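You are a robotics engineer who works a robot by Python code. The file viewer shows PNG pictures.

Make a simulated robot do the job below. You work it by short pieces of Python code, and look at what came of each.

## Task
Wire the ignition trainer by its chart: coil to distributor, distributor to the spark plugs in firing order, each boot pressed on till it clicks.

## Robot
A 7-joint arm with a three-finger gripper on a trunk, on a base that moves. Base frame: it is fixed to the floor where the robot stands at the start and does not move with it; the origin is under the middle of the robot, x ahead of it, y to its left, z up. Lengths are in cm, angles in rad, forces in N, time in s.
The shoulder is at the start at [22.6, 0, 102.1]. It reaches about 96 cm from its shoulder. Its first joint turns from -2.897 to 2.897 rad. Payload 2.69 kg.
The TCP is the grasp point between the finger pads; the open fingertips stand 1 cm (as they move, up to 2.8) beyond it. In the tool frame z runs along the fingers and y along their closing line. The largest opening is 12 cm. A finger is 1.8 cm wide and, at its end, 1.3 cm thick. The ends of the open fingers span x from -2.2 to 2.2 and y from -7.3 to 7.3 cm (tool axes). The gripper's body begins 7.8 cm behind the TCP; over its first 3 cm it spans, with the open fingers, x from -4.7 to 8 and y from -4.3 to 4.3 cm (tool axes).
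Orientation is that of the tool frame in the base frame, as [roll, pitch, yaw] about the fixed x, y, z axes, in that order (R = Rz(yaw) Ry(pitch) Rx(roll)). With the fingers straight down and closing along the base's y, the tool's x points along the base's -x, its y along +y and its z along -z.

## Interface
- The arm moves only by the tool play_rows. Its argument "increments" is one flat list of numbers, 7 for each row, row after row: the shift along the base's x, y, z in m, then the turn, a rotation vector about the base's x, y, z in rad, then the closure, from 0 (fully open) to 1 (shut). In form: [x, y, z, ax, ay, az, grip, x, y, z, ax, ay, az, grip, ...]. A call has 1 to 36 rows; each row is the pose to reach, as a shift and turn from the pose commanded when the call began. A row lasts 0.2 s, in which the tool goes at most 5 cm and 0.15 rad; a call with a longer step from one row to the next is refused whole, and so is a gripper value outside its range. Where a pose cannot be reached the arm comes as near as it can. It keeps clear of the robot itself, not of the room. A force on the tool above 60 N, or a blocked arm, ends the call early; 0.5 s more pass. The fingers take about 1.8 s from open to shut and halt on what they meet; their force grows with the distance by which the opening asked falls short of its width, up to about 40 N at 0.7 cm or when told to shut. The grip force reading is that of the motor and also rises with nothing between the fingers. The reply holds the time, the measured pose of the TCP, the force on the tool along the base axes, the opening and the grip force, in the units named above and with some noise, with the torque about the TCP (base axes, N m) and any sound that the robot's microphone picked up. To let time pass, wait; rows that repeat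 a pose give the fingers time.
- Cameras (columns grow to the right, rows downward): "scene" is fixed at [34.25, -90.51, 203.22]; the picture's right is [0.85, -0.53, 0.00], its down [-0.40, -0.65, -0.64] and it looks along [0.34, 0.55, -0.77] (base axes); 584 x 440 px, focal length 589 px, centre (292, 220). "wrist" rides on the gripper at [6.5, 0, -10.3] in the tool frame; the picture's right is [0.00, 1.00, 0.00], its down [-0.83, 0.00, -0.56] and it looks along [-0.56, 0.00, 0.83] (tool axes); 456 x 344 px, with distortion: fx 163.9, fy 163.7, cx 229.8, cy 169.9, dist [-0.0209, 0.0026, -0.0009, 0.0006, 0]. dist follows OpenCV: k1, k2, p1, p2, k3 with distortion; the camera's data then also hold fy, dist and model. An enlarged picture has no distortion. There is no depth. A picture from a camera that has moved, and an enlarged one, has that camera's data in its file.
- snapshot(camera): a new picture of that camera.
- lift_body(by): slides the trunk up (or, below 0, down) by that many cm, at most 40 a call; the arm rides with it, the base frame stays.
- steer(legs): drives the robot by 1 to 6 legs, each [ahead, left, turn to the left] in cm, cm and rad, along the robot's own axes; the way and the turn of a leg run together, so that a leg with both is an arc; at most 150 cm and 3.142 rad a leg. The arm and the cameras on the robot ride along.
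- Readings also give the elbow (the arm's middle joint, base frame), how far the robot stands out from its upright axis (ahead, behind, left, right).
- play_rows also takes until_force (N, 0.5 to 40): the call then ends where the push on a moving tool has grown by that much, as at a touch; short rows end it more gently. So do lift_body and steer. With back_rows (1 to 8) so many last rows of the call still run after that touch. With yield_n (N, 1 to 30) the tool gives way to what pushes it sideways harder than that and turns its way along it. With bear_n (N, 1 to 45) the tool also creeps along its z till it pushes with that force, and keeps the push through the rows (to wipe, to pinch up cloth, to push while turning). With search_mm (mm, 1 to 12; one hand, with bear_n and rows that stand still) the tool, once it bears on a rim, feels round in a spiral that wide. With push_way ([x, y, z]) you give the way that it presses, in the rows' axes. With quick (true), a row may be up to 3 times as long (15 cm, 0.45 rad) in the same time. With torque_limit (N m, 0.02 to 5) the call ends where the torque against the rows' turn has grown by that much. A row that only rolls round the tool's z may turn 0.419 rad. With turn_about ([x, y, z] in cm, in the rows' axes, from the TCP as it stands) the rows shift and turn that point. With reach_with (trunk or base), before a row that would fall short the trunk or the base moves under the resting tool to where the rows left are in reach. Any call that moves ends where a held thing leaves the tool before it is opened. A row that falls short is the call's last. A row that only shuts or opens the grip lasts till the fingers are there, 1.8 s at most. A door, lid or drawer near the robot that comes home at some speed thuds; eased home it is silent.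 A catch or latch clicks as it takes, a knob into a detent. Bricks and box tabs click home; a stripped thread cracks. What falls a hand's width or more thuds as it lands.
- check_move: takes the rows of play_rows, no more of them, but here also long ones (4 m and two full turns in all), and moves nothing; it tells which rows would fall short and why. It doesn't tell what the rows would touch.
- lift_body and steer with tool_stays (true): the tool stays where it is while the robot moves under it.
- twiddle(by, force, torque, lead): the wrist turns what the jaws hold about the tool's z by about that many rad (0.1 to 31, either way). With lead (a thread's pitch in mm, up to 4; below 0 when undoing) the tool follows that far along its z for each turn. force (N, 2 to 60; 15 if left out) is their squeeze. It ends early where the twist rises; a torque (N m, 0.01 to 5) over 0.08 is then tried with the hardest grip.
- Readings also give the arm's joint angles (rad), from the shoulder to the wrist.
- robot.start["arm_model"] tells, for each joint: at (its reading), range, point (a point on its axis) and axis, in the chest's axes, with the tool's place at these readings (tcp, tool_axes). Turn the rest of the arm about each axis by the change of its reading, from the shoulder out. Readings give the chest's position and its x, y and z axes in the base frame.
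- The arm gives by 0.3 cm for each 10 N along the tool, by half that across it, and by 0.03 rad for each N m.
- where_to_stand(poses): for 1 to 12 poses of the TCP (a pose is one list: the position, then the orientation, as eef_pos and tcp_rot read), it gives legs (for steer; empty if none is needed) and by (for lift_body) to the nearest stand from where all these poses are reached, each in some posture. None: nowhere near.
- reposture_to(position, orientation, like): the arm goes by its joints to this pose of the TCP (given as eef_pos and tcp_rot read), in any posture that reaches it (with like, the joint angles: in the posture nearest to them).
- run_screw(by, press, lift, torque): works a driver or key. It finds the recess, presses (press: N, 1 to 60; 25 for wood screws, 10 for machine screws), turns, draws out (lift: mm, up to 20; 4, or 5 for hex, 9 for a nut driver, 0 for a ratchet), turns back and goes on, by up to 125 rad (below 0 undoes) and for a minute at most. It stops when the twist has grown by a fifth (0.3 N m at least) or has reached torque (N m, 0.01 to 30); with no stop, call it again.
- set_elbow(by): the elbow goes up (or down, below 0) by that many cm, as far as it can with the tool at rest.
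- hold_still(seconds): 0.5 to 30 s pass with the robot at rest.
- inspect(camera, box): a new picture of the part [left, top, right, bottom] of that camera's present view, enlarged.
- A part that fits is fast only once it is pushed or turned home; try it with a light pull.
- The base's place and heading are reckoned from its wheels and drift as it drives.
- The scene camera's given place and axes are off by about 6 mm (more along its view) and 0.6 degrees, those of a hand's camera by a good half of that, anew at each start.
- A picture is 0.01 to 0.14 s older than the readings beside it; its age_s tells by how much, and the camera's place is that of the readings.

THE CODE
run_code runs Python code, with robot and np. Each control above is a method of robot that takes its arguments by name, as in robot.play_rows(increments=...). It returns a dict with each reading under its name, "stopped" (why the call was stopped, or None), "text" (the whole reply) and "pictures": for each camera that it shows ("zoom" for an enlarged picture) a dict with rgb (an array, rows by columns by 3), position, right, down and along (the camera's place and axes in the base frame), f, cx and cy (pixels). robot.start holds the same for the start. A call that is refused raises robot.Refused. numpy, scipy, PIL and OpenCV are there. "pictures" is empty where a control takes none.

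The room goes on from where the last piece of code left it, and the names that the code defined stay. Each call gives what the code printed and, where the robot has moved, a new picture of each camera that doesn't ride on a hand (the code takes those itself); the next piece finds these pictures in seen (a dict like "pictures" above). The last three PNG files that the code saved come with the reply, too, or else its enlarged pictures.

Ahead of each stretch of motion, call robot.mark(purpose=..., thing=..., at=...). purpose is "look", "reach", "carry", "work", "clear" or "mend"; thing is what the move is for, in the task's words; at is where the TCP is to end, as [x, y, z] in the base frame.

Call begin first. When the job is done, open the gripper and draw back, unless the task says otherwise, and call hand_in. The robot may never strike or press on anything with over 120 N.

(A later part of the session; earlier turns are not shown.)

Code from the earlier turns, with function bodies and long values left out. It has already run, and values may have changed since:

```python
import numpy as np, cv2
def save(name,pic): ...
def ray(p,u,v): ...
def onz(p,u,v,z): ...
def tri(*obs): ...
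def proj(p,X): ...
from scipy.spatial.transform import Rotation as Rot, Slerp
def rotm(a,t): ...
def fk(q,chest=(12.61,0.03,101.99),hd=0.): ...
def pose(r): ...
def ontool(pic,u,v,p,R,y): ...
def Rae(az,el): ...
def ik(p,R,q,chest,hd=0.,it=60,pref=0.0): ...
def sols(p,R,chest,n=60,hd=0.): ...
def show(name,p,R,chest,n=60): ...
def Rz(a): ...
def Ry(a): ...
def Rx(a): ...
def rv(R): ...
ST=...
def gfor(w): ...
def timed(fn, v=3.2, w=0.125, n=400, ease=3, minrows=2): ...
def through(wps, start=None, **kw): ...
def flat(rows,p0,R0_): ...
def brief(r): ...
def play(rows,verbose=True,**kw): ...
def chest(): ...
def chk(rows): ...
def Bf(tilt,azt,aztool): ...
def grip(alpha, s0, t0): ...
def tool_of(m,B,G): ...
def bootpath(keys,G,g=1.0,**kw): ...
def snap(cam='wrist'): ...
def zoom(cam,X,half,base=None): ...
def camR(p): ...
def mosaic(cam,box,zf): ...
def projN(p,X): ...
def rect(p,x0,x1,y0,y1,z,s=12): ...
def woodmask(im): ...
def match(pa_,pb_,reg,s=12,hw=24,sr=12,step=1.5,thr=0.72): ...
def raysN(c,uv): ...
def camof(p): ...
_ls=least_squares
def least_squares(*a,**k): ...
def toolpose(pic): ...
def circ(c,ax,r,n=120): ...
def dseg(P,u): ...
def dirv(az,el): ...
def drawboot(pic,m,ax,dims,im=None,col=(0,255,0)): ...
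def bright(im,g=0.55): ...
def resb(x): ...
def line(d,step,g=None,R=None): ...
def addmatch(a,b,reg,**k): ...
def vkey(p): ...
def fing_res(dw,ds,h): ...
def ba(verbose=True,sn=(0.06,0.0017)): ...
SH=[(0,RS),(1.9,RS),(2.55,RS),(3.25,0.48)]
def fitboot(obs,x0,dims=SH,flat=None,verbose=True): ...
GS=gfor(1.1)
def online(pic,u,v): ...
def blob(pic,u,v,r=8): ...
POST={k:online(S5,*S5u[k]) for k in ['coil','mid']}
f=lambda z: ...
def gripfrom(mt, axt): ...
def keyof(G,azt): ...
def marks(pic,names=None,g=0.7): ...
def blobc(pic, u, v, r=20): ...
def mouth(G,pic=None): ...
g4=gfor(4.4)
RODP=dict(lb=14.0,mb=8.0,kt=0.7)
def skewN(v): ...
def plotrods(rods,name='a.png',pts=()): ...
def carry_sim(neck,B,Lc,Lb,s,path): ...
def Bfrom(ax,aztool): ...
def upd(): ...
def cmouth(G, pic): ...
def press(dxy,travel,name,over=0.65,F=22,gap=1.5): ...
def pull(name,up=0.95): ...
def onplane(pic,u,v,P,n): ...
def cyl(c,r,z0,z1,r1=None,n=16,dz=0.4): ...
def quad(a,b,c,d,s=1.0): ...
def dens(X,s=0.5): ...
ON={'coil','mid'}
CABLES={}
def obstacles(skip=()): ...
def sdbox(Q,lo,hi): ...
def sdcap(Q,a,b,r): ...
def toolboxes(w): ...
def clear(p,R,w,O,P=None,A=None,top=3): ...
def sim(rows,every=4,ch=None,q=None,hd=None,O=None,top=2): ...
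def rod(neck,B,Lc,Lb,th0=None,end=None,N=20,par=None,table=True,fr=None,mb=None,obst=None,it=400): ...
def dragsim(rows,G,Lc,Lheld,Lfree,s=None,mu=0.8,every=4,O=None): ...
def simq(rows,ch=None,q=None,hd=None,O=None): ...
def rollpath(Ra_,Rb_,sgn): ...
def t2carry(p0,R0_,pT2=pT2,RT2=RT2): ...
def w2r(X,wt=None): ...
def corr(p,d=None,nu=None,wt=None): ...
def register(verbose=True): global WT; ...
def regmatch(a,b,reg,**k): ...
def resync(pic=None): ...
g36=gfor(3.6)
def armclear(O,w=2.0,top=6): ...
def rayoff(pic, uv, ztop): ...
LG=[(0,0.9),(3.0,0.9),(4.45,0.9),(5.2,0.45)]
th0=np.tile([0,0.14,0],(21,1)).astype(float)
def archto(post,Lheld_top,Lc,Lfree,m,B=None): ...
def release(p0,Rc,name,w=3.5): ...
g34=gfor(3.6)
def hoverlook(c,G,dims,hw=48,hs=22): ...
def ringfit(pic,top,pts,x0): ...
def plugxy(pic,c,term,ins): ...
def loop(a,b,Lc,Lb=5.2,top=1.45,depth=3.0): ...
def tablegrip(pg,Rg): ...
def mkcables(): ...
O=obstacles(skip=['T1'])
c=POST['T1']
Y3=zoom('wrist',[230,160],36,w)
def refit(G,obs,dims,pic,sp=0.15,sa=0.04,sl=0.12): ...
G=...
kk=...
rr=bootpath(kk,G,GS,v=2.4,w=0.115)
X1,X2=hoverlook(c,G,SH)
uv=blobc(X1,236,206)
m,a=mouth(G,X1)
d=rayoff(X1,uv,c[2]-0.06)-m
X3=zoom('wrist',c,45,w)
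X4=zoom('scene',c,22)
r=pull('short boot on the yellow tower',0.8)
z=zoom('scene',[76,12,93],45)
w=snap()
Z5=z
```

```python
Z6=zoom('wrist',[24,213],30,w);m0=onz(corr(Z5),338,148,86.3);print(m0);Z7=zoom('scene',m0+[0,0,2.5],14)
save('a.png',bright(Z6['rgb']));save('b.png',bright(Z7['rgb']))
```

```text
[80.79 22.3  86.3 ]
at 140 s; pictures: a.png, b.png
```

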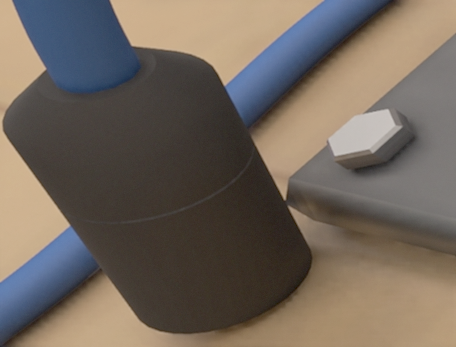

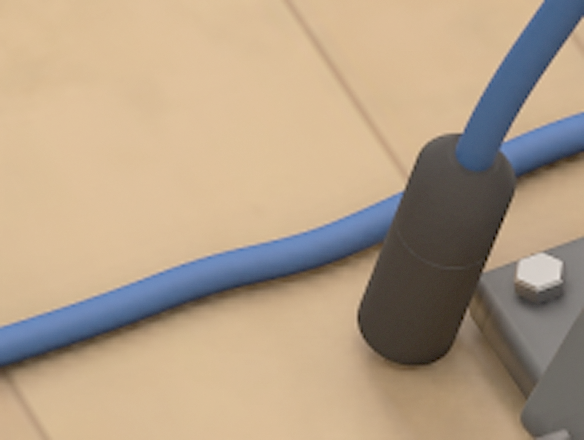

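```python
m0=tri((corr(Z6),225,275),(corr(Z7),405,325))[0];print(m0)
xb=fitboot([(Z6,'m',[(311,260),(180,333),(146,324),(262,313),(295,288)]),(Z6,'seam',[(76,219),(130,222),(200,203),(253,152)]),(Z6,'sh',[(3,125),(215,70)]),
(Z7,'m',[(358,318),(410,365),(375,352),(448,349)]),(Z7,'seam',[(396,228),(430,262),(475,265)]),(Z7,'sh',[(515,182),(421,152),(450,134)])],[*m0,-65,70],dims=LG)
ax=dirv(*xb[3:5]);print(ax)
save('a.png',drawboot(Z6,xb[:3],ax,LG,bright(Z6['rgb'])));save('b.png',drawboot(Z7,xb[:3],ax,LG,bright(Z7['rgb'])))
CABLES['1']=archto(POST['T1'],1.45,31.9,5.2,xb[:3])['X'][:-1];O=obstacles()
GL=grip(28,3.3,-0.8);pg,Rg=tool_of(xb[:3],Bfrom(ax,-12),GL);print(pg,Rg[:,2])
p0=ST['p']+[0.05,-0.05,-0.35];Rc=ST['R']
rr=through([(p0-Rc[:,2]*4.5+[0,0,0.5],Rc,g4),([75,7,100],Rae(0,33),g4),(pg-Rg[:,2]*6+[0,-1,0.5],Rg,g4),(pg-Rg[:,2]*3,Rg,g4)],start=(p0,Rc,gfor(3.4)),v=2.4,w=0.13);q=simq(rr,O=O)
c=POST['P1'];k0=[*xb[:3],90-xb[4],xb[3],-12]
keys=[k0,[xb[0]-1,xb[1]-2,92,18,xb[3],-12],[76,10,100,12,-50,-8],[79,-4,103,7,-20,-2],[85,-10,102.5,3,0,0],[c[0],c[1],c[2]+1.5,0,0,0]]
r2=bootpath(keys,GL,GS,v=2.3,w=0.11);simq(r2,q=q,O=obstacles(skip=['1','P1']))
```

```text
[80.51 21.65 87.25]
boot [ 80.52  21.67  87.24 -58.21  69.08] max res 0.13
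[ 0.19 -0.3   0.93]
[79.83 20.56 91.93] [ 0.75 -0.01 -0.66]
 n 16 fail [] 
  first [-0.68  1.8   1.68  2.27 -0.35 -1.64  1.26] 
  last  [-1.44  1.67  1.37  2.38 -1.06 -1.15  2.41] elbow [ 36.  48. 106.] 
  min   [-1.47  1.67  1.22  2.27 -1.15 -1.74  1.25] 
  max   [-0.68  1.82  1.68  2.49 -0.35 -1.15  2.41] max step 0.16
  clear ['0.5 f2b/cap@0', '0.7 f1/T1@0', '0.9 f2a/T1@0', '0.9 f2b/T1@0', '1.9 f2a/cable_1@14', '2.0 f1/cable_1@15', '2.4 f2b/cable_1@15']
 n 23 fail [] 
  first [-1.39  1.65  1.43  2.32 -1.   -1.13  2.41] 
  last  [-0.47  1.97  1.49  1.92 -0.88 -1.44  1.57] elbow [ 59.  25. 116.] 
  min   [-1.4   1.65  1.09  1.92 -1.22 -1.52  1.57] 
  max   [-0.47  2.04  1.49  2.4  -0.88 -1.13  2.41] max step 0.07
  clear ['2.5 f2b/table@0', '2.9 f2b/board@0', '3.0 k2/cable_2@22', '3.4 f1/board@0', '3.4 f2a/board@0', '3.4 f2a/cable_2@20', '4.5 f2b/P2@22']
at 140 s; pictures: a.png, b.png
```

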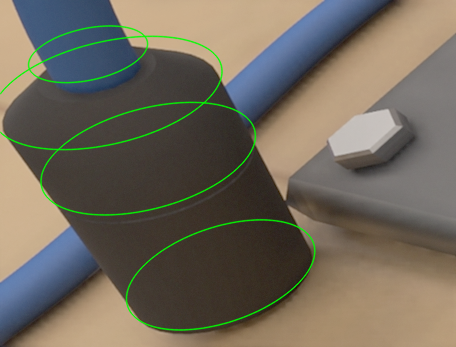

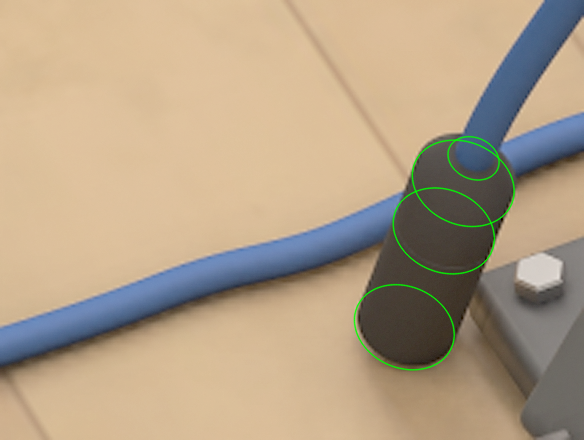

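```python
rr=through([(p0-Rc[:,2]*4.5+[0,0,0.5],Rc,g4),([74,7,100],Rae(0,33),g4),(pg-Rg[:,2]*8+[0,-2.5,0.3],Rg,g4),(pg-Rg[:,2]*4.5,Rg,g4)],start=(p0,Rc,gfor(3.4)),v=2.4,w=0.13);q=simq(rr,O=O)
r=release(p0,Rc,'short boot on the yellow tower',3.4)
robot.mark(purpose='reach',thing='lead for plug 1, long boot',at=[round(float(v),1) for v in pg])
r=play(rr,verbose=False);print(brief(r))
w=snap();V1=zoom('wrist',xb[:3]+2.6*ax,32,w);V2=zoom('scene',xb[:3]+2.6*ax,16)
save('a.png',np.hstack([drawboot(V1,xb[:3],ax,LG,bright(V1['rgb'])),bright(V1['rgb'])]));save('b.png',np.hstack([drawboot(V2,xb[:3],ax,LG,bright(V2['rgb'])),bright(V2['rgb'])]))
```

```text
n 16 fail [] 
  first [-0.68  1.8   1.68  2.27 -0.35 -1.64  1.26] 
  last  [-1.46  1.67  1.33  2.4  -1.09 -1.18  2.43] elbow [ 35.  48. 106.] 
  min   [-1.48  1.67  1.2   2.27 -1.17 -1.75  1.25] 
  max   [-0.68  1.82  1.68  2.52 -0.35 -1.18  2.43] max step 0.15
  clear ['0.5 f2b/cap@0', '0.7 f1/T1@0', '0.9 f2a/T1@0', '0.9 f2b/T1@0', '2.2 f2a/cable_1@15', '2.7 f1/cable_1@15', '3.0 f1/cap@2']
{'stopped': None, 'clock': 144.9, 'eef_pos': [76.39, 20.46, 94.76], 'tcp_rot': [-2.767, -0.788, -0.516], 'ft_force': [0.6, -0.2, 0.2], 'moment': [-0.01, 0.02, 0.0], 'width': 4.34, 'finger_force': 0.1, 'joint angles': [-1.466, 1.684, 1.344, 2.402, -1.086, -1.161, 2.416], 'elbow': [35.1, 47.91, 106.84]}
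at 145 s; pictures: scene, a.png, b.png
```

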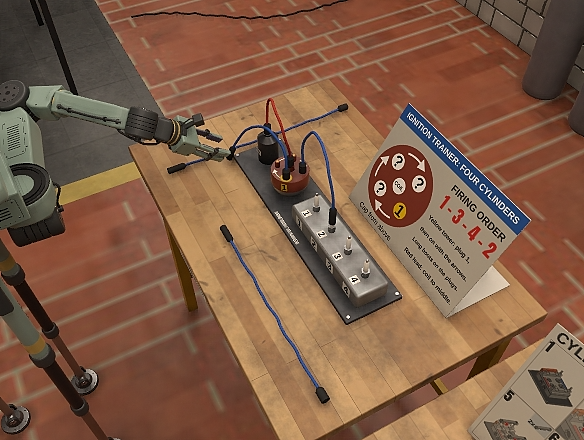

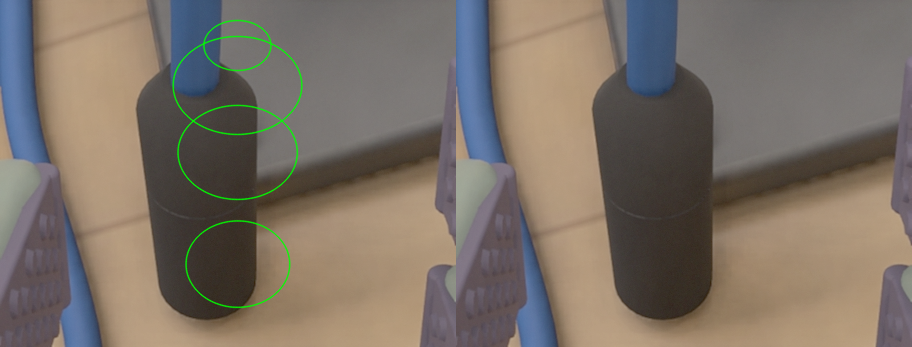

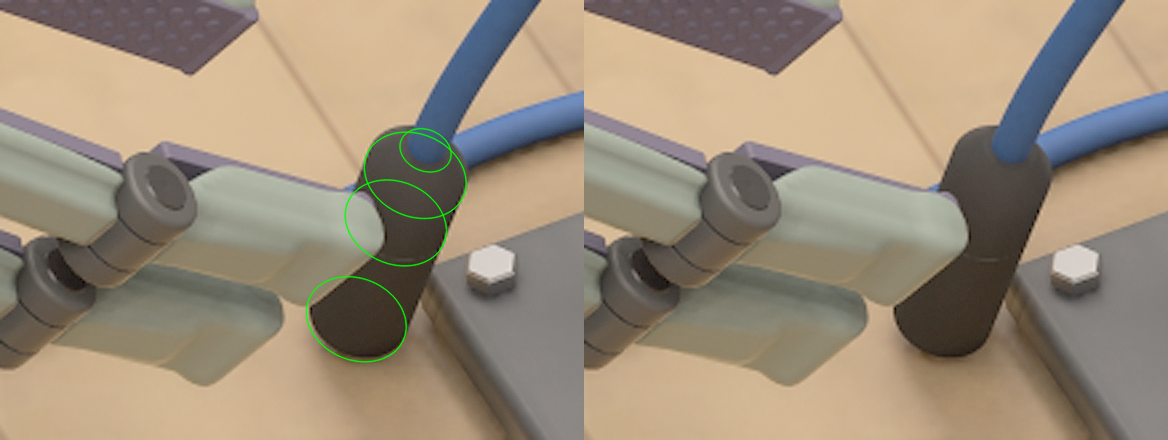

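```python
xb=fitboot([(V1,'m',[(159,278),(256,278),(208,319),(175,308),(242,308)]),(V1,'seam',[(148,188),(200,218),(170,211),(240,208)]),(V1,'sh',[(136,108),(257,106),(165,68),(232,68)]),
(Z7,'m',[(358,318),(410,365),(375,352),(448,349)]),(Z7,'seam',[(396,228),(430,262),(475,265)]),(Z7,'sh',[(515,182),(421,152),(450,134)])],[80.8,22.3,86.4,-58,70],dims=LG)
ax=dirv(*xb[3:5]);print(ax)
save('b.png',drawboot(V1,xb[:3],ax,LG,bright(V1['rgb'])))
G=GL=grip(28,3.3,-0.8);pg,Rg=tool_of(xb[:3],Bfrom(ax,-12),G);print(pg,clear(pg,Rg,4,obstacles(skip=['1'])))
rr=through([(pg-Rg[:,2]*3.0,Rg,g4),(pg,Rg,g34)],v=1.5);simq(rr)
```

```text
boot [ 80.79  22.39  86.52 -56.08  69.43] max res 0.10
[ 0.2  -0.29  0.94]
[80.14 21.33 91.23] ['1.0 f2b/table', '1.8 f2b/board', '1.9 f2a/board']
 n 7 fail [] 
  first [-1.47  1.68  1.34  2.4  -1.09 -1.16  2.42] 
  last  [-1.41  1.63  1.45  2.3  -1.   -1.11  2.44] elbow [ 37.  48. 105.] 
  min   [-1.47  1.63  1.34  2.3  -1.09 -1.16  2.42] 
  max   [-1.41  1.68  1.45  2.4  -1.   -1.11  2.44] max step 0.03
at 145 s; pictures: b.png
```

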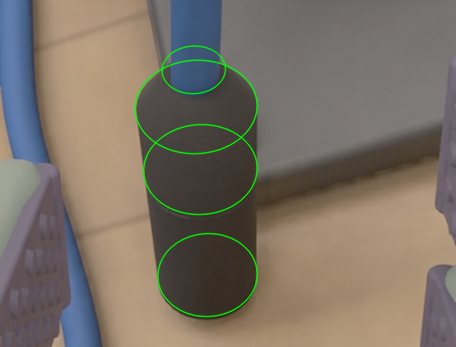

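```python
robot.mark(purpose='reach',thing='lead for plug 1, long boot',at=[round(float(v),1) for v in pg])
r=play(rr+[(pg,Rg,g34),(pg,Rg,GS),(pg,Rg,GS)],verbose=False);print(brief(r))
w=snap();V3=zoom('wrist',[230,155],40,w);m,a=mouth(G,w);save('a.png',np.hstack([drawboot(V3,m,a,LG,bright(V3['rgb'])),bright(V3['rgb'],0.45)]))
```

```text
{'stopped': None, 'clock': 147.8, 'eef_pos': [80.07, 21.26, 91.06], 'tcp_rot': [-2.782, -0.788, -0.503], 'ft_force': [0.2, -0.5, 1.9], 'moment': [0.05, -0.1, 0.01], 'width': 1.82, 'finger_force': 33.7, 'joint angles': [-1.401, 1.63, 1.456, 2.302, -0.986, -1.11, 2.438], 'elbow': [37.36, 47.73, 104.71]}
at 148 s; pictures: scene, a.png
```

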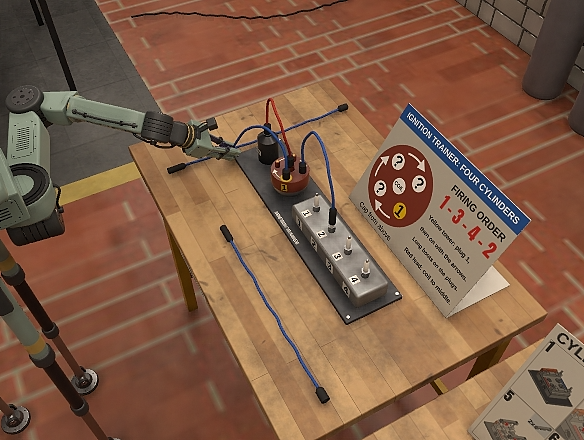

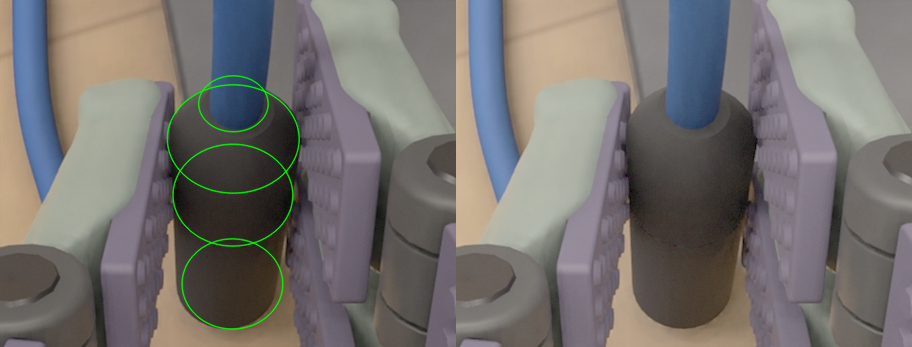

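```python
G=refit(G,[(V3,'m',[(176,283),(278,283),(227,328),(195,316),(260,316)]),(V3,'seam',[(232,246),(200,238)]),(V3,'sh',[(170,140),(300,140)]),(V3,'cab',[(211,108),(266,108),(238,129)])],LG,V3)
c=POST['P1']
def mk(azf): return [keyof(G,-56),[80,20.3,92,18,-56,-12],[76,10,100,12,-50,-8+azf*0.1],[79,-4,103,7,-20,azf*0.5],[85,-10,102.5,3,0,azf*0.9],[c[0],c[1],c[2]+1.5,0,0,azf]]
def heldsim(rows,G,neck,Lc,Lb,kt=0.7,every=2):
    p,R,_=rows[0];B=R@G[1].T;m=p-B@G[0];d=m-neck;Bn=Rz(np.degrees(np.arctan2(d[1],d[0])));par=dict(RODP,kt=kt)
    s=rod(neck,Bn,Lc,Lb,th0,par=par);X=s['X'].copy();X[-1]=m;N=np.zeros(len(X));N[-1]=300;s=rod(neck,Bn,Lc,Lb,s['th'],fr=(X,N),par=par)
    n=np.cross(s['B'][:,2],B[:,2]);Bs=rotm(n/np.linalg.norm(n),np.arcsin(np.linalg.norm(n)))@s['B'];rel=B.T@Bs;out=[]
    for p,R,_ in rows[::-1][::every][::-1]:
        B=R@G[1].T;s=rod(neck,Bn,Lc,Lb,s['th'],end=(p-B@G[0],B@rel),par=par,it=700);out.append(s)
    print('kt',kt,'twist deg %.0f'%np.degrees(s['th'][:,2].sum()),'x',s['X'][:,0].min().round(1),s['X'][:,0].max().round(1),'top',s['X'][:,2].max().round(1));return out
r2=bootpath(mk(25),G,GS,v=2.3,w=0.11);simq(r2,O=obstacles(skip=['1','P1']))
Ls=[heldsim(r2,G,POST['T1']+[0,0,1.45],31.9,5.2,kt)[-1]['X'] for kt in (0.35,0.7,1.0)]
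plotrods([CABLES['red'],CABLES['2']]+Ls)
```

```text
shift [ 0.   -0.09  0.04] deg [0.74 1.66] max 0.7
 n 24 fail [] 
  first [-1.41  1.64  1.44  2.3  -1.01 -1.11  2.44] 
  last  [-0.18  2.05  1.67  1.65 -1.02 -1.76  1.29] elbow [ 60.  15. 118.] 
  min   [-1.41  1.64  1.1   1.65 -1.23 -1.78  1.29] 
  max   [-0.18  2.14  1.67  2.4  -1.01 -1.11  2.44] max step 0.10
  clear ['1.8 k2/cable_2@22', '1.9 f2b/table@0', '2.2 f2b/board@0', '2.6 f1/board@0', '2.7 f2a/board@0', '2.7 f2a/cable_2@22', '3.5 f2b/cable_2@23']
kt 0.35 twist deg 291 x 87.1 89.6 top 113.6
kt 0.7 twist deg 270 x 87.1 92.1 top 113.4
kt 1.0 twist deg 237 x 87.1 94.7 top 112.7
at 148 s; pictures: a.png
```

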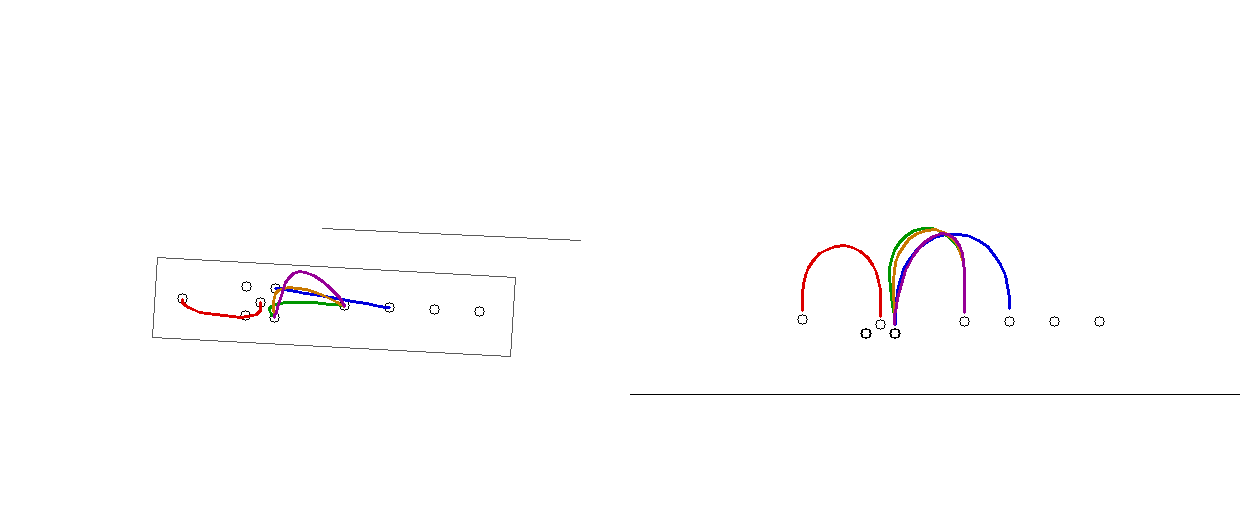

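```python
rr=bootpath(mk(14),G,GS,v=2.2,w=0.11);simq(rr,O=obstacles(skip=['1','P1']))
robot.mark(purpose='carry',thing='lead for plug 1, long boot to plug 1',at=[round(float(v),1) for v in rr[-1][0]])
r=play(rr,verbose=False);print(brief(r))
X1,X2=hoverlook(c,G,LG);save('c.png',cv2.resize(bright(X1['rgb'])[150:340,160:320],None,fx=4,fy=4,interpolation=cv2.INTER_CUBIC))
```

```text
n 25 fail [] 
  first [-1.41  1.64  1.44  2.3  -1.01 -1.11  2.44] 
  last  [-0.31  2.03  1.58  1.79 -0.96 -1.63  1.38] elbow [ 60.  19. 118.] 
  min   [-1.41  1.64  1.09  1.79 -1.23 -1.67  1.38] 
  max   [-0.31  2.11  1.58  2.4  -0.96 -1.11  2.44] max step 0.08
  clear ['1.8 f2b/table@0', '2.2 f2b/board@0', '2.3 k2/cable_2@24', '2.5 f1/board@0', '2.7 f2a/board@0', '3.2 f2a/cable_2@22', '4.2 f2b/cable_2@24']
{'stopped': None, 'clock': 153.2, 'eef_pos': [87.6, -11.15, 104.15], 'tcp_rot': [3.085, -1.068, 0.304], 'ft_force': [-0.2, -0.1, 0.2], 'moment': [0.01, 0.01, 0.01], 'width': 1.82, 'finger_force': 33.8, 'joint angles': [-0.302, 1.927, 1.503, 1.785, -0.874, -1.703, 1.452], 'elbow': [61.27, 19.44, 114.76]}
mouth [ 88.92 -10.76  99.54] [0. 0. 1.] post [ 89.06 -10.72  98.05]
P1 [229.73 187.42]
P1 [358.32 341.13]
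at 153 s; pictures: scene, a.png, b.png, c.png
```

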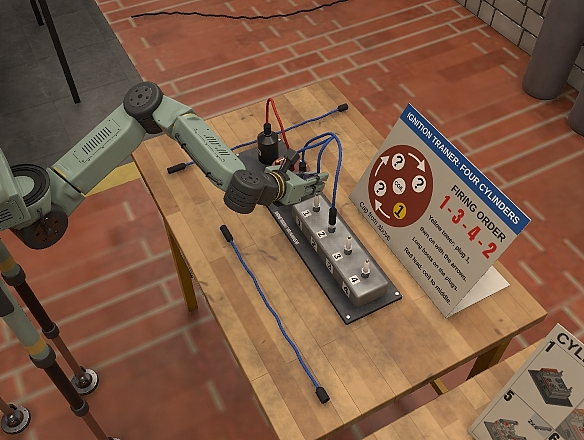

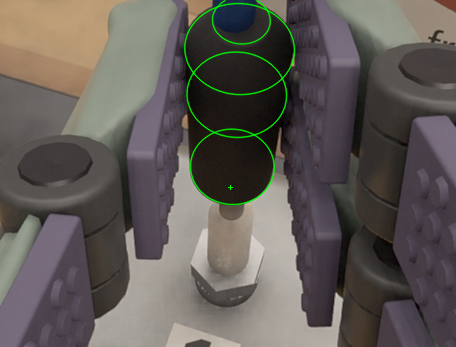

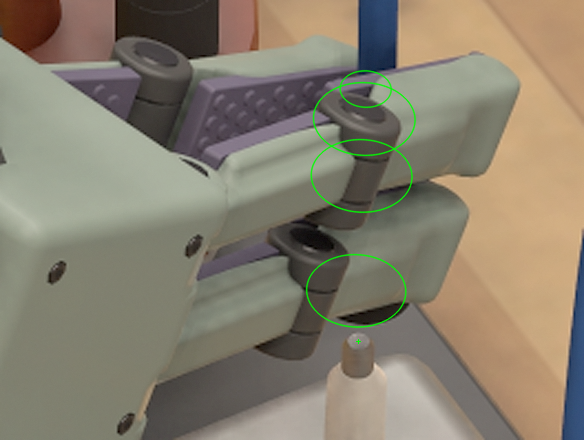

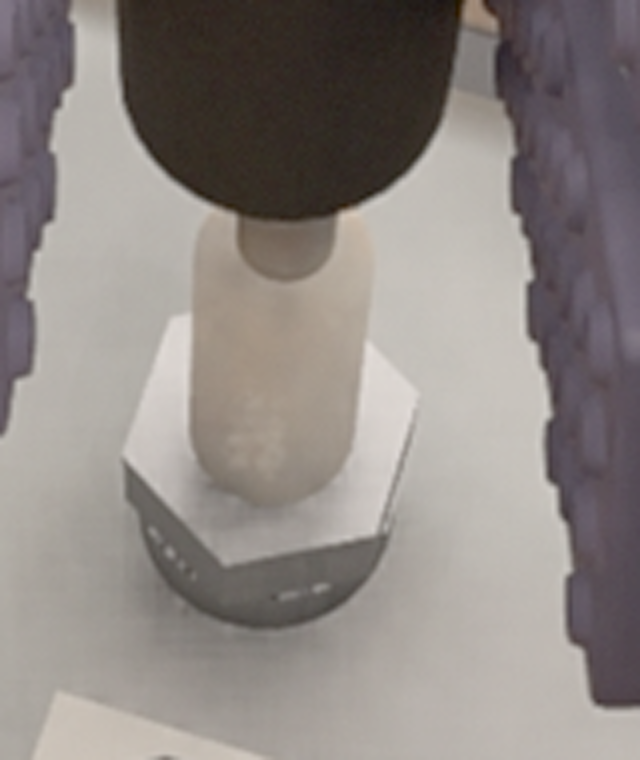

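```python
pxy=plugxy(X1,c,(286/4+160-0.4,282/4+150-0.4),(272/4+160-0.4,506/4+150-0.4));m,a=mouth(G,X1);print('wrist offset',pxy-m[:2])
X5=zoom('scene',c+[0,0,1],8);save('a.png',bright(X5['rgb'],0.6))
for z_ in (0,1.5): print(projN(corr(X5),c+[0,0,z_])[0])
print(X5['f']/projN(corr(X5),c)[1])
```

```text
plug by rings [array([ 88.83, -10.86]), array([ 88.81, -10.89])]
wrist offset [-0.1  -0.11]
[372. 294.]
[375.26 226.74]
65.80187253749912
at 153 s; pictures: a.png
```

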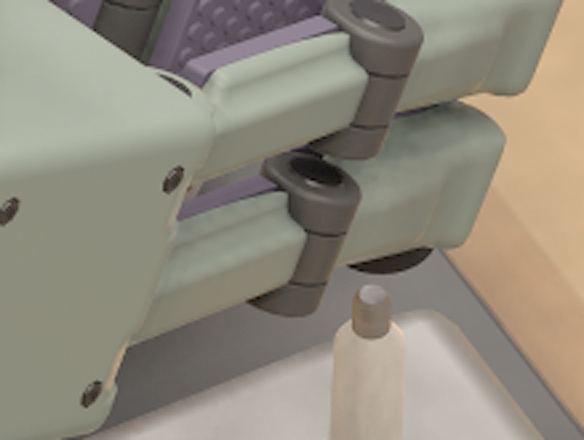

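```python
r=press([-0.15,-0.09],m[2]-95.1,'long boot onto plug 1',over=0.6,gap=1.7)
w=snap();print(mouth(G,w))
X3=zoom('wrist',c,45,w);save('a.png',bright(X3['rgb'],0.6));X4=zoom('scene',c+[0,0,6],50);save('b.png',bright(X4['rgb'],0.8))
```

```text
clock: 158.0
eef_pos: [87.19, -11.28, 99.78]
tcp_rot: [3.07, -1.082, 0.324]
ft_force: [0.4, -2.6, 13.3]
moment: [-0.02, -0.21, -0.04]
width: 1.79
finger_force: 33.4
joint angles: [-0.293, 1.868, 1.569, 1.833, -0.794, -1.707, 1.375]
elbow: [62.15, 19.48, 112.61]
joints allow a turn about the tool's z of: [1.745, -5.76]
trunk travel left (down, up): [-59.7, 1.6]
robot x, y, heading: [5.6, 12.86, 0.004]
stands out: [85.5, 30.6, 30.6, 33.7]
chest position: [17.98, 12.68, 101.97]
chest axes: [[1.0, 0.0057, 0.0012], [-0.0057, 1.0, -0.0002], [-0.0012, 0.0002, 1.0]]
heard: snap
off [-0.16 -0.1   0.64] ang 0.015
(array([ 88.83, -10.89,  94.96]), array([-0.02,  0.  ,  1.  ]))
at 158 s; pictures: scene, a.png, b.png
```

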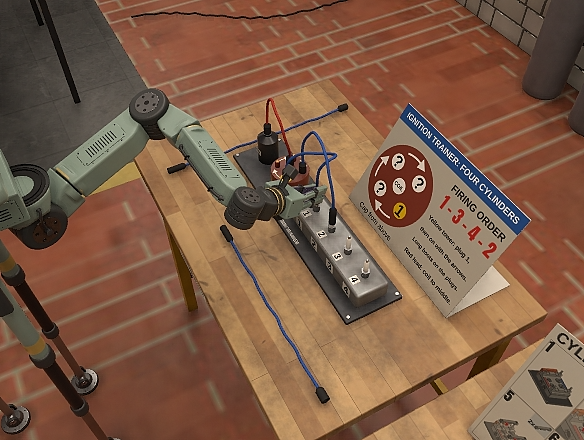

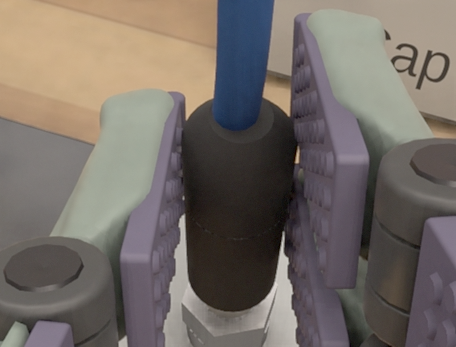

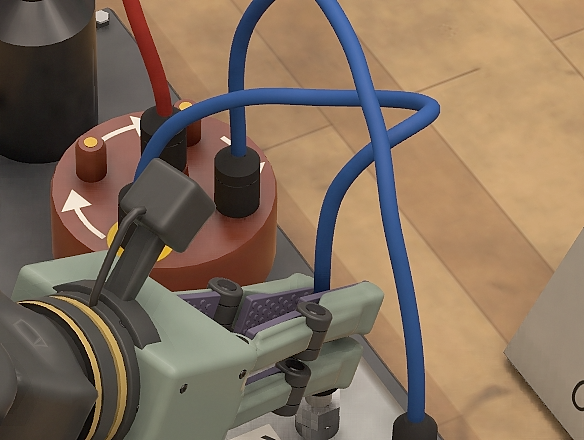

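```python
r=pull('long boot on plug 1',0.92);print(mouth(G));ON.add('P1')
def gripB(alpha,s0,t0):
    p,R=grip(alpha,s0,t0);return p,R@Rz(180)
CABLES['1']=np.array([POST['T1']+[0,0,1.5],POST['T1']+[0,0,6],[90,-1,106.5],[95,-4.5,108],[97,-7.5,107],[93,-10,106.5],POST['P1']+[0.3,0,6],POST['P1']+[0,0,2.2]])
Y1=zoom('scene',w2r([68.6,-2.5,87]),18);save('b.png',bright(Y1['rgb']))
G3=gripB(12,2.6,-0.38);c=POST['P3'];O=obstacles(skip=['P3'])
k3=[[68.2,0,86.9,90,-93,-93],[68.5,-0.8,93,88,-93,-90],[72,-7,108,60,-100,-62],[78,-15,116,32,-125,-32],[85,-23,110,12,-148,-16],[c[0],c[1],c[2]+1.5,0,-150,-12]]
rr=bootpath(k3,G3,GS,v=2.4,w=0.115)
ss=dragsim(rr,G3,43.6,5.2,3.25,O=O,every=3)
plotrods(list(CABLES.values())+[s['X'] for s in ss[::6]]+[ss[-1]['X']])
p0=ST['p']+[-0.1,-0.05,-0.3];Rc=ST['R']
tr_=through([(p0-Rc[:,2]*4.5+[0,0,0.3],Rc,g4),([74,-7,102],Rae(45,52),g4),(rr[0][0]+[0,0,3.5],rr[0][1],g36)],start=(p0,Rc,gfor(3.4)),v=2.6,w=0.135)
q=simq(tr_,O=obstacles());q=simq(rr,q=q,O=O)
```

```text
clock: 159.1
eef_pos: [87.47, -11.27, 99.74]
tcp_rot: [3.088, -1.067, 0.311]
ft_force: [-0.1, -0.3, -5.0]
mean force: [0.11, -1.04, -4.46]
 []
off [ 0.12 -0.09 -0.32]
(array([ 88.85, -10.87,  95.16]), array([0., 0., 1.]))
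0 neck [68. -5. 87.] free mouth [ 65.5 -52.   86.8] tilt 93 az 87 13.0 board hand 3.4 f2b
3 neck [68. -6. 94.] free mouth [ 65.5 -51.8  86.8] tilt 93 az 87 12.8 board hand 3.4 f2b
6 neck [ 69.  -8. 101.] free mouth [ 65.5 -51.3  86.7] tilt 90 az 85 12.5 board hand 3.4 f2b
9 neck [ 70. -10. 107.] free mouth [ 65.6 -50.4  86.7] tilt 75 az 83 12.7 board hand 3.5 f2b
12 neck [ 72. -12. 113.] free mouth [ 65.9 -48.   86.7] tilt 57 az 82 13.0 board hand 3.6 f2b
15 neck [ 73. -14. 117.] free mouth [ 66.4 -43.5  86.7] tilt 38 az 82 12.8 board hand 3.6 f2b
18 neck [ 76. -17. 120.] free mouth [ 63.6 -36.5  86.8] tilt 19 az 60 15.3 board hand 3.6 f2b
21 neck [ 80. -20. 119.] free mouth [ 64.7 -34.5  86.7] tilt 11 az 45 13.3 cable_2 hand 3.5 f2b
24 neck [ 84. -24. 115.] free mouth [ 64.7 -34.5  86.6] tilt 10 az 23 10.3 cable_2 hand 3.3 f2b
27 neck [ 87. -25. 109.] free mouth [ 64.6 -34.6  86.6] tilt 14 az -26 7.9 cable_2 hand 3.3 f2b
30 neck [ 88. -26. 105.] free mouth [ 64.4 -34.7  86.6] tilt 44 az -40 7.0 cable_2 hand 3.5 f2b
 n 17 fail [] 
  first [-0.3   1.87  1.55  1.84 -0.82 -1.72  1.38] 
  last  [-0.53  1.87  1.39  1.92 -1.87 -1.83  0.2 ] elbow [ 59.  27. 113.] 
  min   [-0.53  1.87  1.39  1.8  -1.87 -2.01  0.2 ] 
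  max   [-0.26  2.05  1.55  1.93 -0.82 -1.72  1.38] max step 0.15
  clear ['0.7 f1/P1@0', '1.0 f2a/P1@0', '1.1 f2b/P1@0', '1.4 f1/cable_1@0', '2.8 f2a/cable_1@2', '3.1 f2b/P2@2', '3.2 f2a/cable_2@2']
 n 31 fail [] 
  first [-0.53  1.83  1.45  1.96 -1.82 -1.79  0.18] 
  last  [-0.16  1.53  1.39  1.86 -0.24 -1.52 -1.37] elbow [ 64.  15. 101.] 
  min   [-0.73  1.53  0.91  1.86 -1.88 -1.82 -1.37] 
  max   [-0.16  1.95  1.45  2.26 -0.24 -1.32  0.19] max step 0.13
  clear ['0.7 f2b/table@0', '0.9 f1/table@0', '1.2 f2a/table@0', '4.3 f2a/P2@30', '4.4 k2/P2@30', '4.6 k2/cable_2@30', '4.7 f2a/cable_2@28']
at 159 s; pictures: scene, b.png, a.png
```

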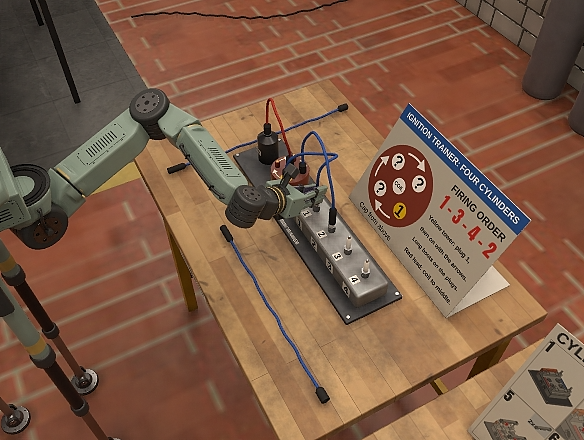

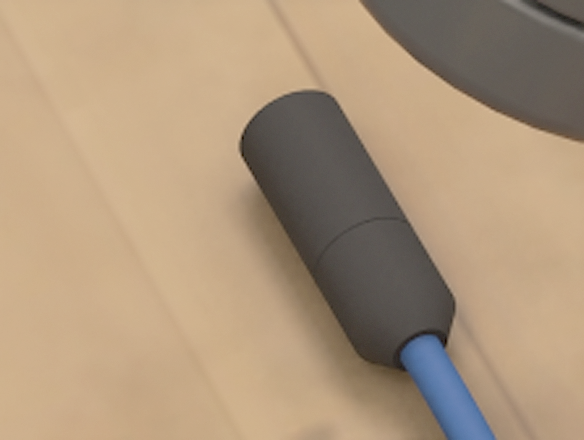

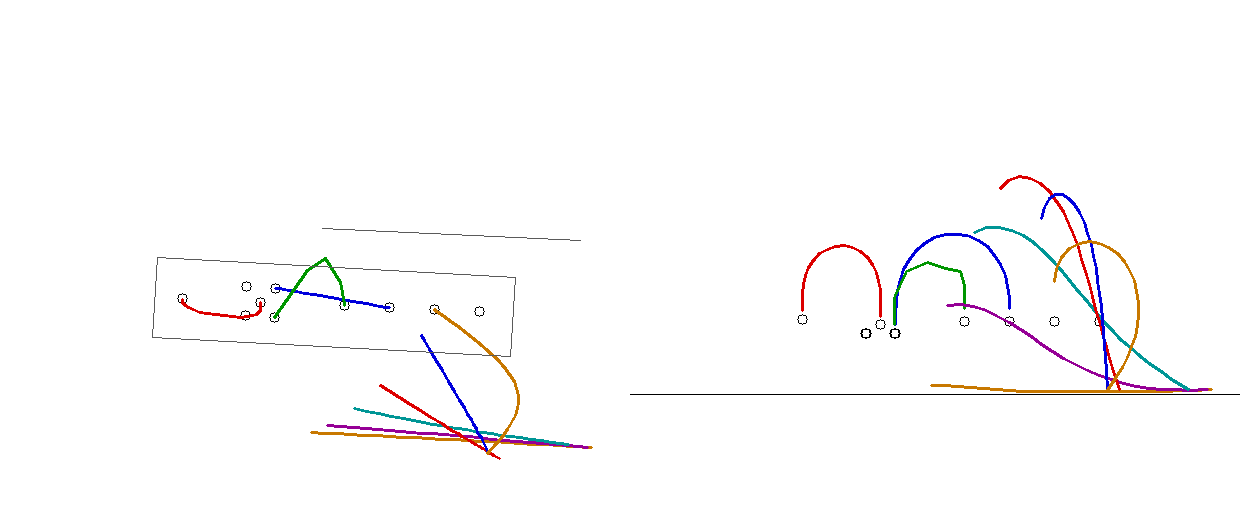

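```python
xb=fitboot([(Y1,'m',[(239,146),(310,90),(333,97),(270,103)]),(Y1,'seam',[(314,273),(350,228),(407,222)]),(Y1,'sh',[(360,357),(455,303)])],[*w2r([68.7,0.2,86.9]),-93,0],dims=LG,flat=86.94)
k3=[[*xb[:2],86.94,90,xb[3],xb[3]],[xb[0]+0.3,xb[1]-0.8,92.5,88,xb[3],-90],[72,-9,103,58,-100,-62],[78,-18,107,30,-120,-32],[85,-24,105,10,-135,-16],[c[0],c[1],c[2]+1.5,0,-135,-12]]
rr=bootpath(k3,G3,GS,v=2.3,w=0.115)
pe,Re=rr[-1][:2]
ss=dragsim(rr+[(pe-[0,0,z_],Re,GS) for z_ in (1.5,3,4.4)],G3,43.6,5.2,3.25,O=O,every=3)
plotrods(list(CABLES.values())+[s['X'] for s in ss[::6]]+[ss[-1]['X']])
pg,Rg=tool_of(k3[0][:3],Bf(*k3[0][3:]),G3);print(pg)
tr_=through([(p0-Rc[:,2]*4.5+[0,0,0.3],Rc,g4),([74,-7,101],Rae(42,48),g4),(pg+[0,0,3.2],Rg,g36)],start=(p0,Rc,gfor(3.4)),v=2.6,w=0.135)
q=simq(tr_,O=obstacles());q=simq(rr,q=q,O=O);chk(tr_)
```

```text
boot [ 67.85   0.13  86.94 -92.57  -0.06] max res 0.02
0 neck [68. -5. 88.] free mouth [ 65.5 -51.8  86.8] tilt 93 az 87 13.0 board hand 3.4 f2b
3 neck [68. -6. 94.] free mouth [ 65.5 -51.8  86.8] tilt 93 az 88 13.0 board hand 3.4 f2b
6 neck [ 69.  -9. 100.] free mouth [ 65.5 -52.1  86.8] tilt 93 az 87 12.7 board hand 3.4 f2b
9 neck [ 71. -12. 104.] free mouth [ 65.4 -52.4  86.7] tilt 91 az 85 12.5 board hand 3.5 f2b
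12 neck [ 72. -15. 108.] free mouth [ 65.3 -52.6  86.6] tilt 78 az 85 13.1 board hand 3.6 f2b
15 neck [ 74. -18. 110.] free mouth [ 65.3 -52.8  86.6] tilt 57 az 82 14.2 cable_2 hand 3.6 f2b
18 neck [ 77. -21. 112.] free mouth [ 65.3 -52.6  86.7] tilt 48 az 75 12.2 cable_2 hand 3.6 f2b
21 neck [ 82. -24. 111.] free mouth [ 65.6 -52.   86.7] tilt 44 az 63 9.3 cable_2 hand 3.5 f2b
24 neck [ 87. -26. 107.] free mouth [ 65.8 -51.6  86.7] tilt 47 az 51 7.4 cable_2 hand 3.4 f2b
27 neck [ 88. -26. 103.] free mouth [ 65.8 -51.6  86.6] tilt 48 az 49 6.9 cable_2 hand 3.4 f2b
29 neck [ 88. -26. 100.] free mouth [ 65.6 -51.8  86.6] tilt 47 az 49 6.3 P2 hand 3.4 f2b
[67.71 -3.04 89.25]
 n 17 fail [] 
  first [-0.29  1.87  1.55  1.84 -0.82 -1.72  1.38] 
  last  [-0.53  1.85  1.39  1.94 -1.86 -1.83  0.18] elbow [ 60.  27. 112.] 
  min   [-0.53  1.85  1.39  1.84 -1.86 -2.01  0.18] 
  max   [-0.26  2.04  1.55  1.94 -0.82 -1.72  1.38] max step 0.15
  clear ['0.7 f1/P1@0', '1.0 f2a/P1@0', '1.1 f2b/P1@0', '1.4 f1/cable_1@0', '2.8 f2a/cable_1@2', '3.1 f2b/P2@2', '3.2 f2a/cable_2@2']
 n 27 fail [] 
  first [-0.53  1.82  1.44  1.97 -1.81 -1.8   0.17] 
  last  [-0.15  1.51  1.37  1.86 -0.22 -1.53 -1.35] elbow [ 64.  15. 100.] 
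  min   [-0.69  1.51  1.04  1.86 -1.87 -1.83 -1.35] 
  max   [-0.15  1.91  1.44  2.33 -0.22 -1.33  0.17] max step 0.14
  clear ['0.7 f2b/table@0', '1.0 f1/table@0', '1.2 f2a/table@0', '4.3 f2a/P2@26', '4.4 k2/P2@26', '4.6 f2a/cable_2@24', '4.6 k2/cable_2@26']
every row is in reach
at 159 s; pictures: scene, a.png
```

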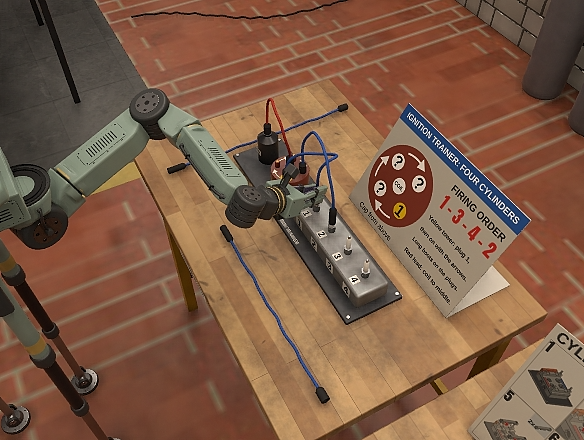

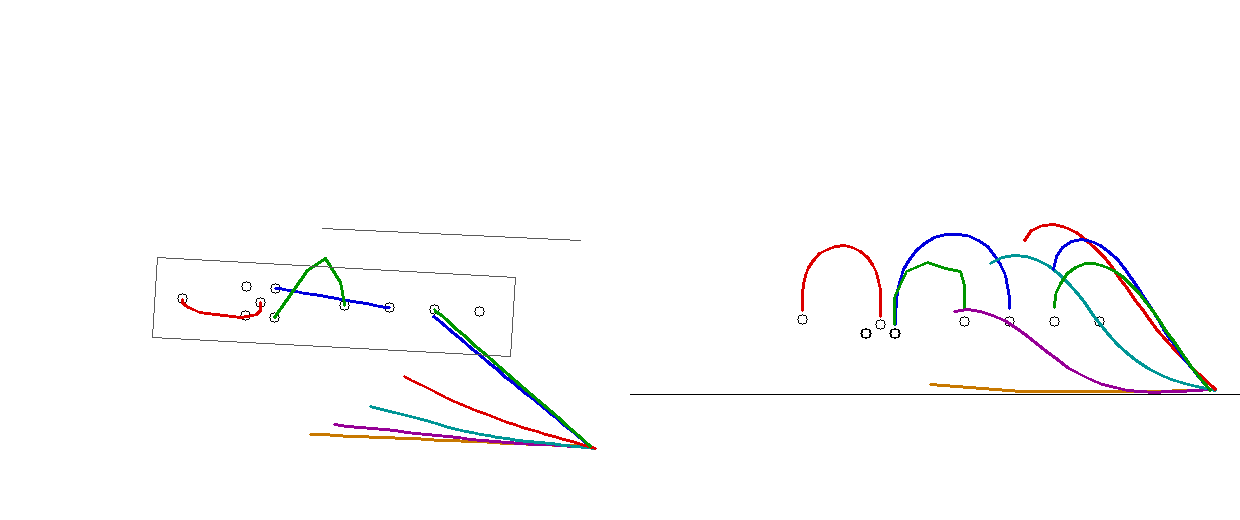

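```python
def k3f(k0): return [k0,[k0[0]+0.3,k0[1]-0.8,92.5,88,k0[4],-90],[70.5,-6,105,60,-98,-66],[75,-13,111.5,36,-112,-40],[84,-23.5,107,12,-138,-17],[c[0],c[1],c[2]+1.5,0,-138,-12]]
rr=bootpath(k3f(k3[0]),G3,GS,v=2.3,w=0.115);pe,Re=rr[-1][:2]
ss=dragsim(rr+[(pe-[0,0,z_],Re,GS) for z_ in (1.5,3,4.4,4.4,4.4)],G3,43.6,5.2,3.25,O=O,every=4)
q=simq(tr_);q=simq(rr,q=q,O=O);sf=ss[-1]
for azt_,al in [(-5,20),(10,20),(-20,20)]:
    Gx=grip(al,2.4,-0.8);pq,Rq=tool_of(sf['mouth']-[0,0,0.3],Bfrom(sf['B'][:,2],azt_),Gx);print(azt_,pq,Rq[:,2],clear(pq,Rq,3.6,{},top=2))
    for d_ in (0,5):
        qq,ok,P=ik(pq-d_*Rq[:,2],Rq,[0.1,1.7,1.3,1.2,-1.4,-1.7,1.2],*chest());print('  ',ok,qq,P[3].round(0))
```

```text
0 neck [68. -5. 88.] free mouth [ 65.5 -51.9  86.8] tilt 93 az 87 13.0 board hand 3.4 f2b
4 neck [68. -7. 96.] free mouth [ 65.5 -51.7  86.8] tilt 93 az 87 12.9 board hand 3.4 f2b
8 neck [ 69.  -9. 104.] free mouth [ 65.5 -51.   86.7] tilt 82 az 85 12.8 board hand 3.5 f2b
12 neck [ 71. -12. 111.] free mouth [ 65.8 -48.8  86.7] tilt 60 az 84 13.3 board hand 3.6 f2b
16 neck [ 74. -16. 116.] free mouth [ 66.1 -45.7  86.7] tilt 40 az 80 13.2 board hand 3.6 f2b
20 neck [ 79. -21. 115.] free mouth [ 66.1 -45.6  86.7] tilt 28 az 77 12.1 cable_2 hand 3.5 f2b
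24 neck [ 85. -25. 110.] free mouth [ 66.  -45.7  86.6] tilt 25 az 55 8.7 cable_2 hand 3.4 f2b
28 neck [ 88. -26. 105.] free mouth [ 65.8 -45.9  86.6] tilt 35 az 15 7.0 cable_2 hand 3.5 f2b
32 neck [ 88. -26. 100.] free mouth [ 65.6 -46.1  86.6] tilt 59 az -3 6.3 P2 hand 3.5 f2b
33 neck [ 88. -26. 100.] free mouth [ 65.6 -46.1  86.6] tilt 59 az -3 6.3 P2 hand 3.5 f2b
 n 17 fail [] 
  first [-0.29  1.87  1.55  1.84 -0.82 -1.72  1.38] 
  last  [-0.53  1.85  1.39  1.94 -1.86 -1.83  0.18] elbow [ 60.  27. 112.] 
  min   [-0.53  1.85  1.39  1.84 -1.86 -2.01  0.18] 
  max   [-0.26  2.04  1.55  1.94 -0.82 -1.72  1.38] max step 0.15
 n 29 fail [] 
  first [-0.53  1.82  1.44  1.97 -1.81 -1.8   0.17] 
  last  [-0.16  1.55  1.41  1.86 -0.25 -1.52 -1.39] elbow [ 64.  15. 102.] 
  min   [-0.75  1.55  0.91  1.86 -1.87 -1.83 -1.39] 
  max   [-0.16  1.91  1.44  2.31 -0.25 -1.34  0.17] max step 0.16
  clear ['0.7 f2b/table@0', '0.9 f1/table@0', '1.2 f2a/table@0', '4.3 f2a/P2@28', '4.4 k2/P2@28', '4.6 k2/cable_2@28', '4.7 f2a/cable_2@28']
-5 [ 67.53 -46.18  89.53] [ 0.18 -0.04 -0.98] ['0.5 f2b/table', '0.6 f1/table']
   True [ 0.61  1.69  1.44  0.85 -1.39 -1.68  1.78] [ 56. -10. 106.]
   True [ 0.62  1.76  1.42  0.82 -1.42 -1.74  1.79] [ 55. -11. 109.]
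10 [ 67.53 -46.65  89.5 ] [ 0.19  0.2  -0.96] ['-0.2 f2b/table', '0.3 f2a/table']
   False [ 0.73  1.72  1.56  0.68 -1.4  -1.86  1.74] [ 59.  -4. 108.]
   False [ 1.69  2.09 -2.01  1.33  2.55 -1.41  2.56] [ 23. -18. 121.]
-20 [ 67.59 -45.73  89.47] [ 0.15 -0.28 -0.95] ['-0.1 f1/table', '0.9 f2b/table']
   True [ 0.39  1.62  1.36  1.18 -1.38 -1.5   1.77] [ 60.  -4. 104.]
   True [ 0.36  1.68  1.31  1.21 -1.43 -1.57  1.76] [ 60.  -3. 107.]
at 159 s; pictures: none, as the robot has not moved
```

```python
r=release(p0,Rc,'long boot on plug 1',3.4)
robot.mark(purpose='reach',thing='lead for plug 3, long boot',at=[round(float(v),1) for v in pg])
r=play(tr_,verbose=False);print(brief(r))
w=snap();print(toolpose(w)[0],ST['p']);ax=dirv(*xb[3:5]);Y2=zoom('wrist',xb[:3]+2.6*ax,40,w);save('a.png',np.hstack([drawboot(Y2,xb[:3],ax,LG,bright(Y2['rgb'])),bright(Y2['rgb'])]))
z=zoom('scene',[90,-5,102],55);save('b.png',z)
```

```text
{'stopped': None, 'clock': 164.1, 'eef_pos': [67.65, -3.06, 92.38], 'tcp_rot': [3.14, -0.212, 1.524], 'ft_force': [0.2, 0.3, -0.4], 'moment': [-0.03, -0.04, -0.02], 'width': 3.67, 'finger_force': 0.0, 'joint angles': [-0.525, 1.859, 1.412, 1.944, -1.857, -1.819, 0.183], 'elbow': [59.49, 27.0, 112.68]}
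[67.76 -3.09 92.33] [67.71 -3.04 92.45]
at 164 s; pictures: scene, a.png, b.png
```

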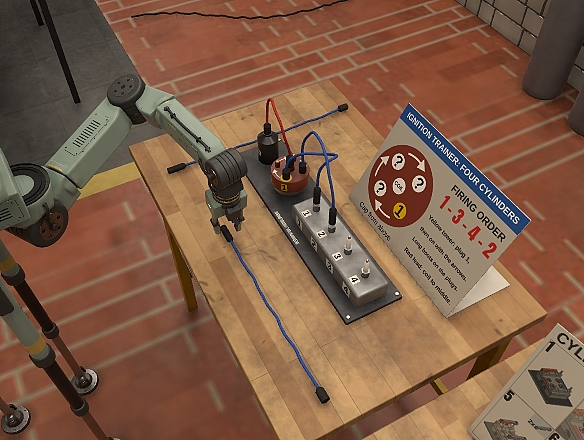

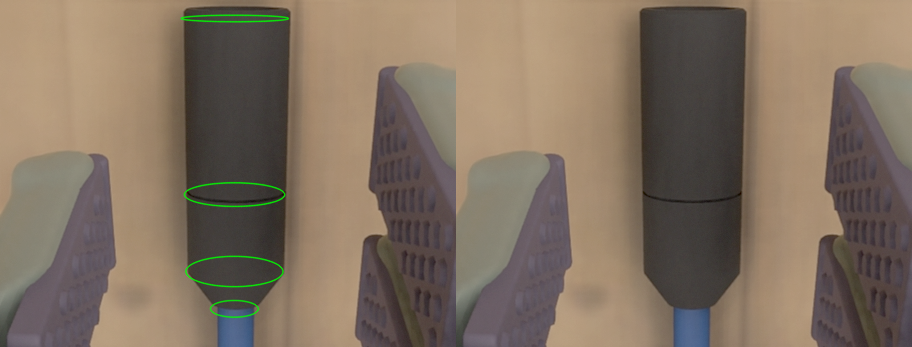

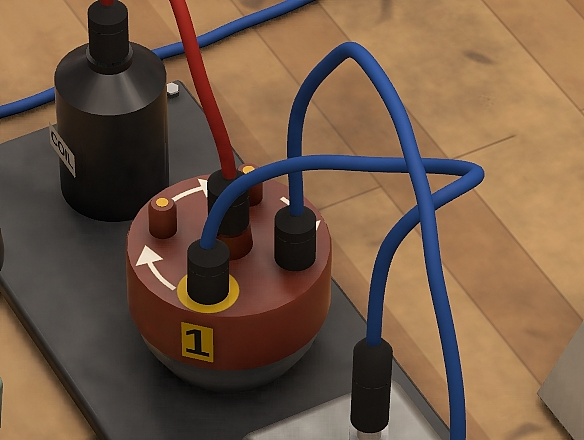

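```python
G=G3;pg=pg+[0,0.1,0.03];r=tablegrip(pg,Rg)
w=snap();print(toolpose(w)[0]);Y3=zoom('wrist',[230,148],46,w);m,a=mouth(G,w);save('a.png',np.hstack([drawboot(Y3,m,a,LG,bright(Y3['rgb'])),bright(Y3['rgb'])]))
```

```text
{'stopped': None, 'clock': 167.6, 'eef_pos': [67.79, -3.12, 89.22], 'tcp_rot': [3.139, -0.212, 1.522], 'ft_force': [-0.2, 0.2, 0.1], 'moment': [-0.01, -0.02, -0.01], 'width': 1.66, 'finger_force': 23.6, 'joint angles': [-0.527, 1.827, 1.463, 1.97, -1.81, -1.778, 0.173], 'elbow': [60.09, 27.63, 111.45]}
[67.73 -3.05 89.1 ]
at 168 s; pictures: scene, a.png
```

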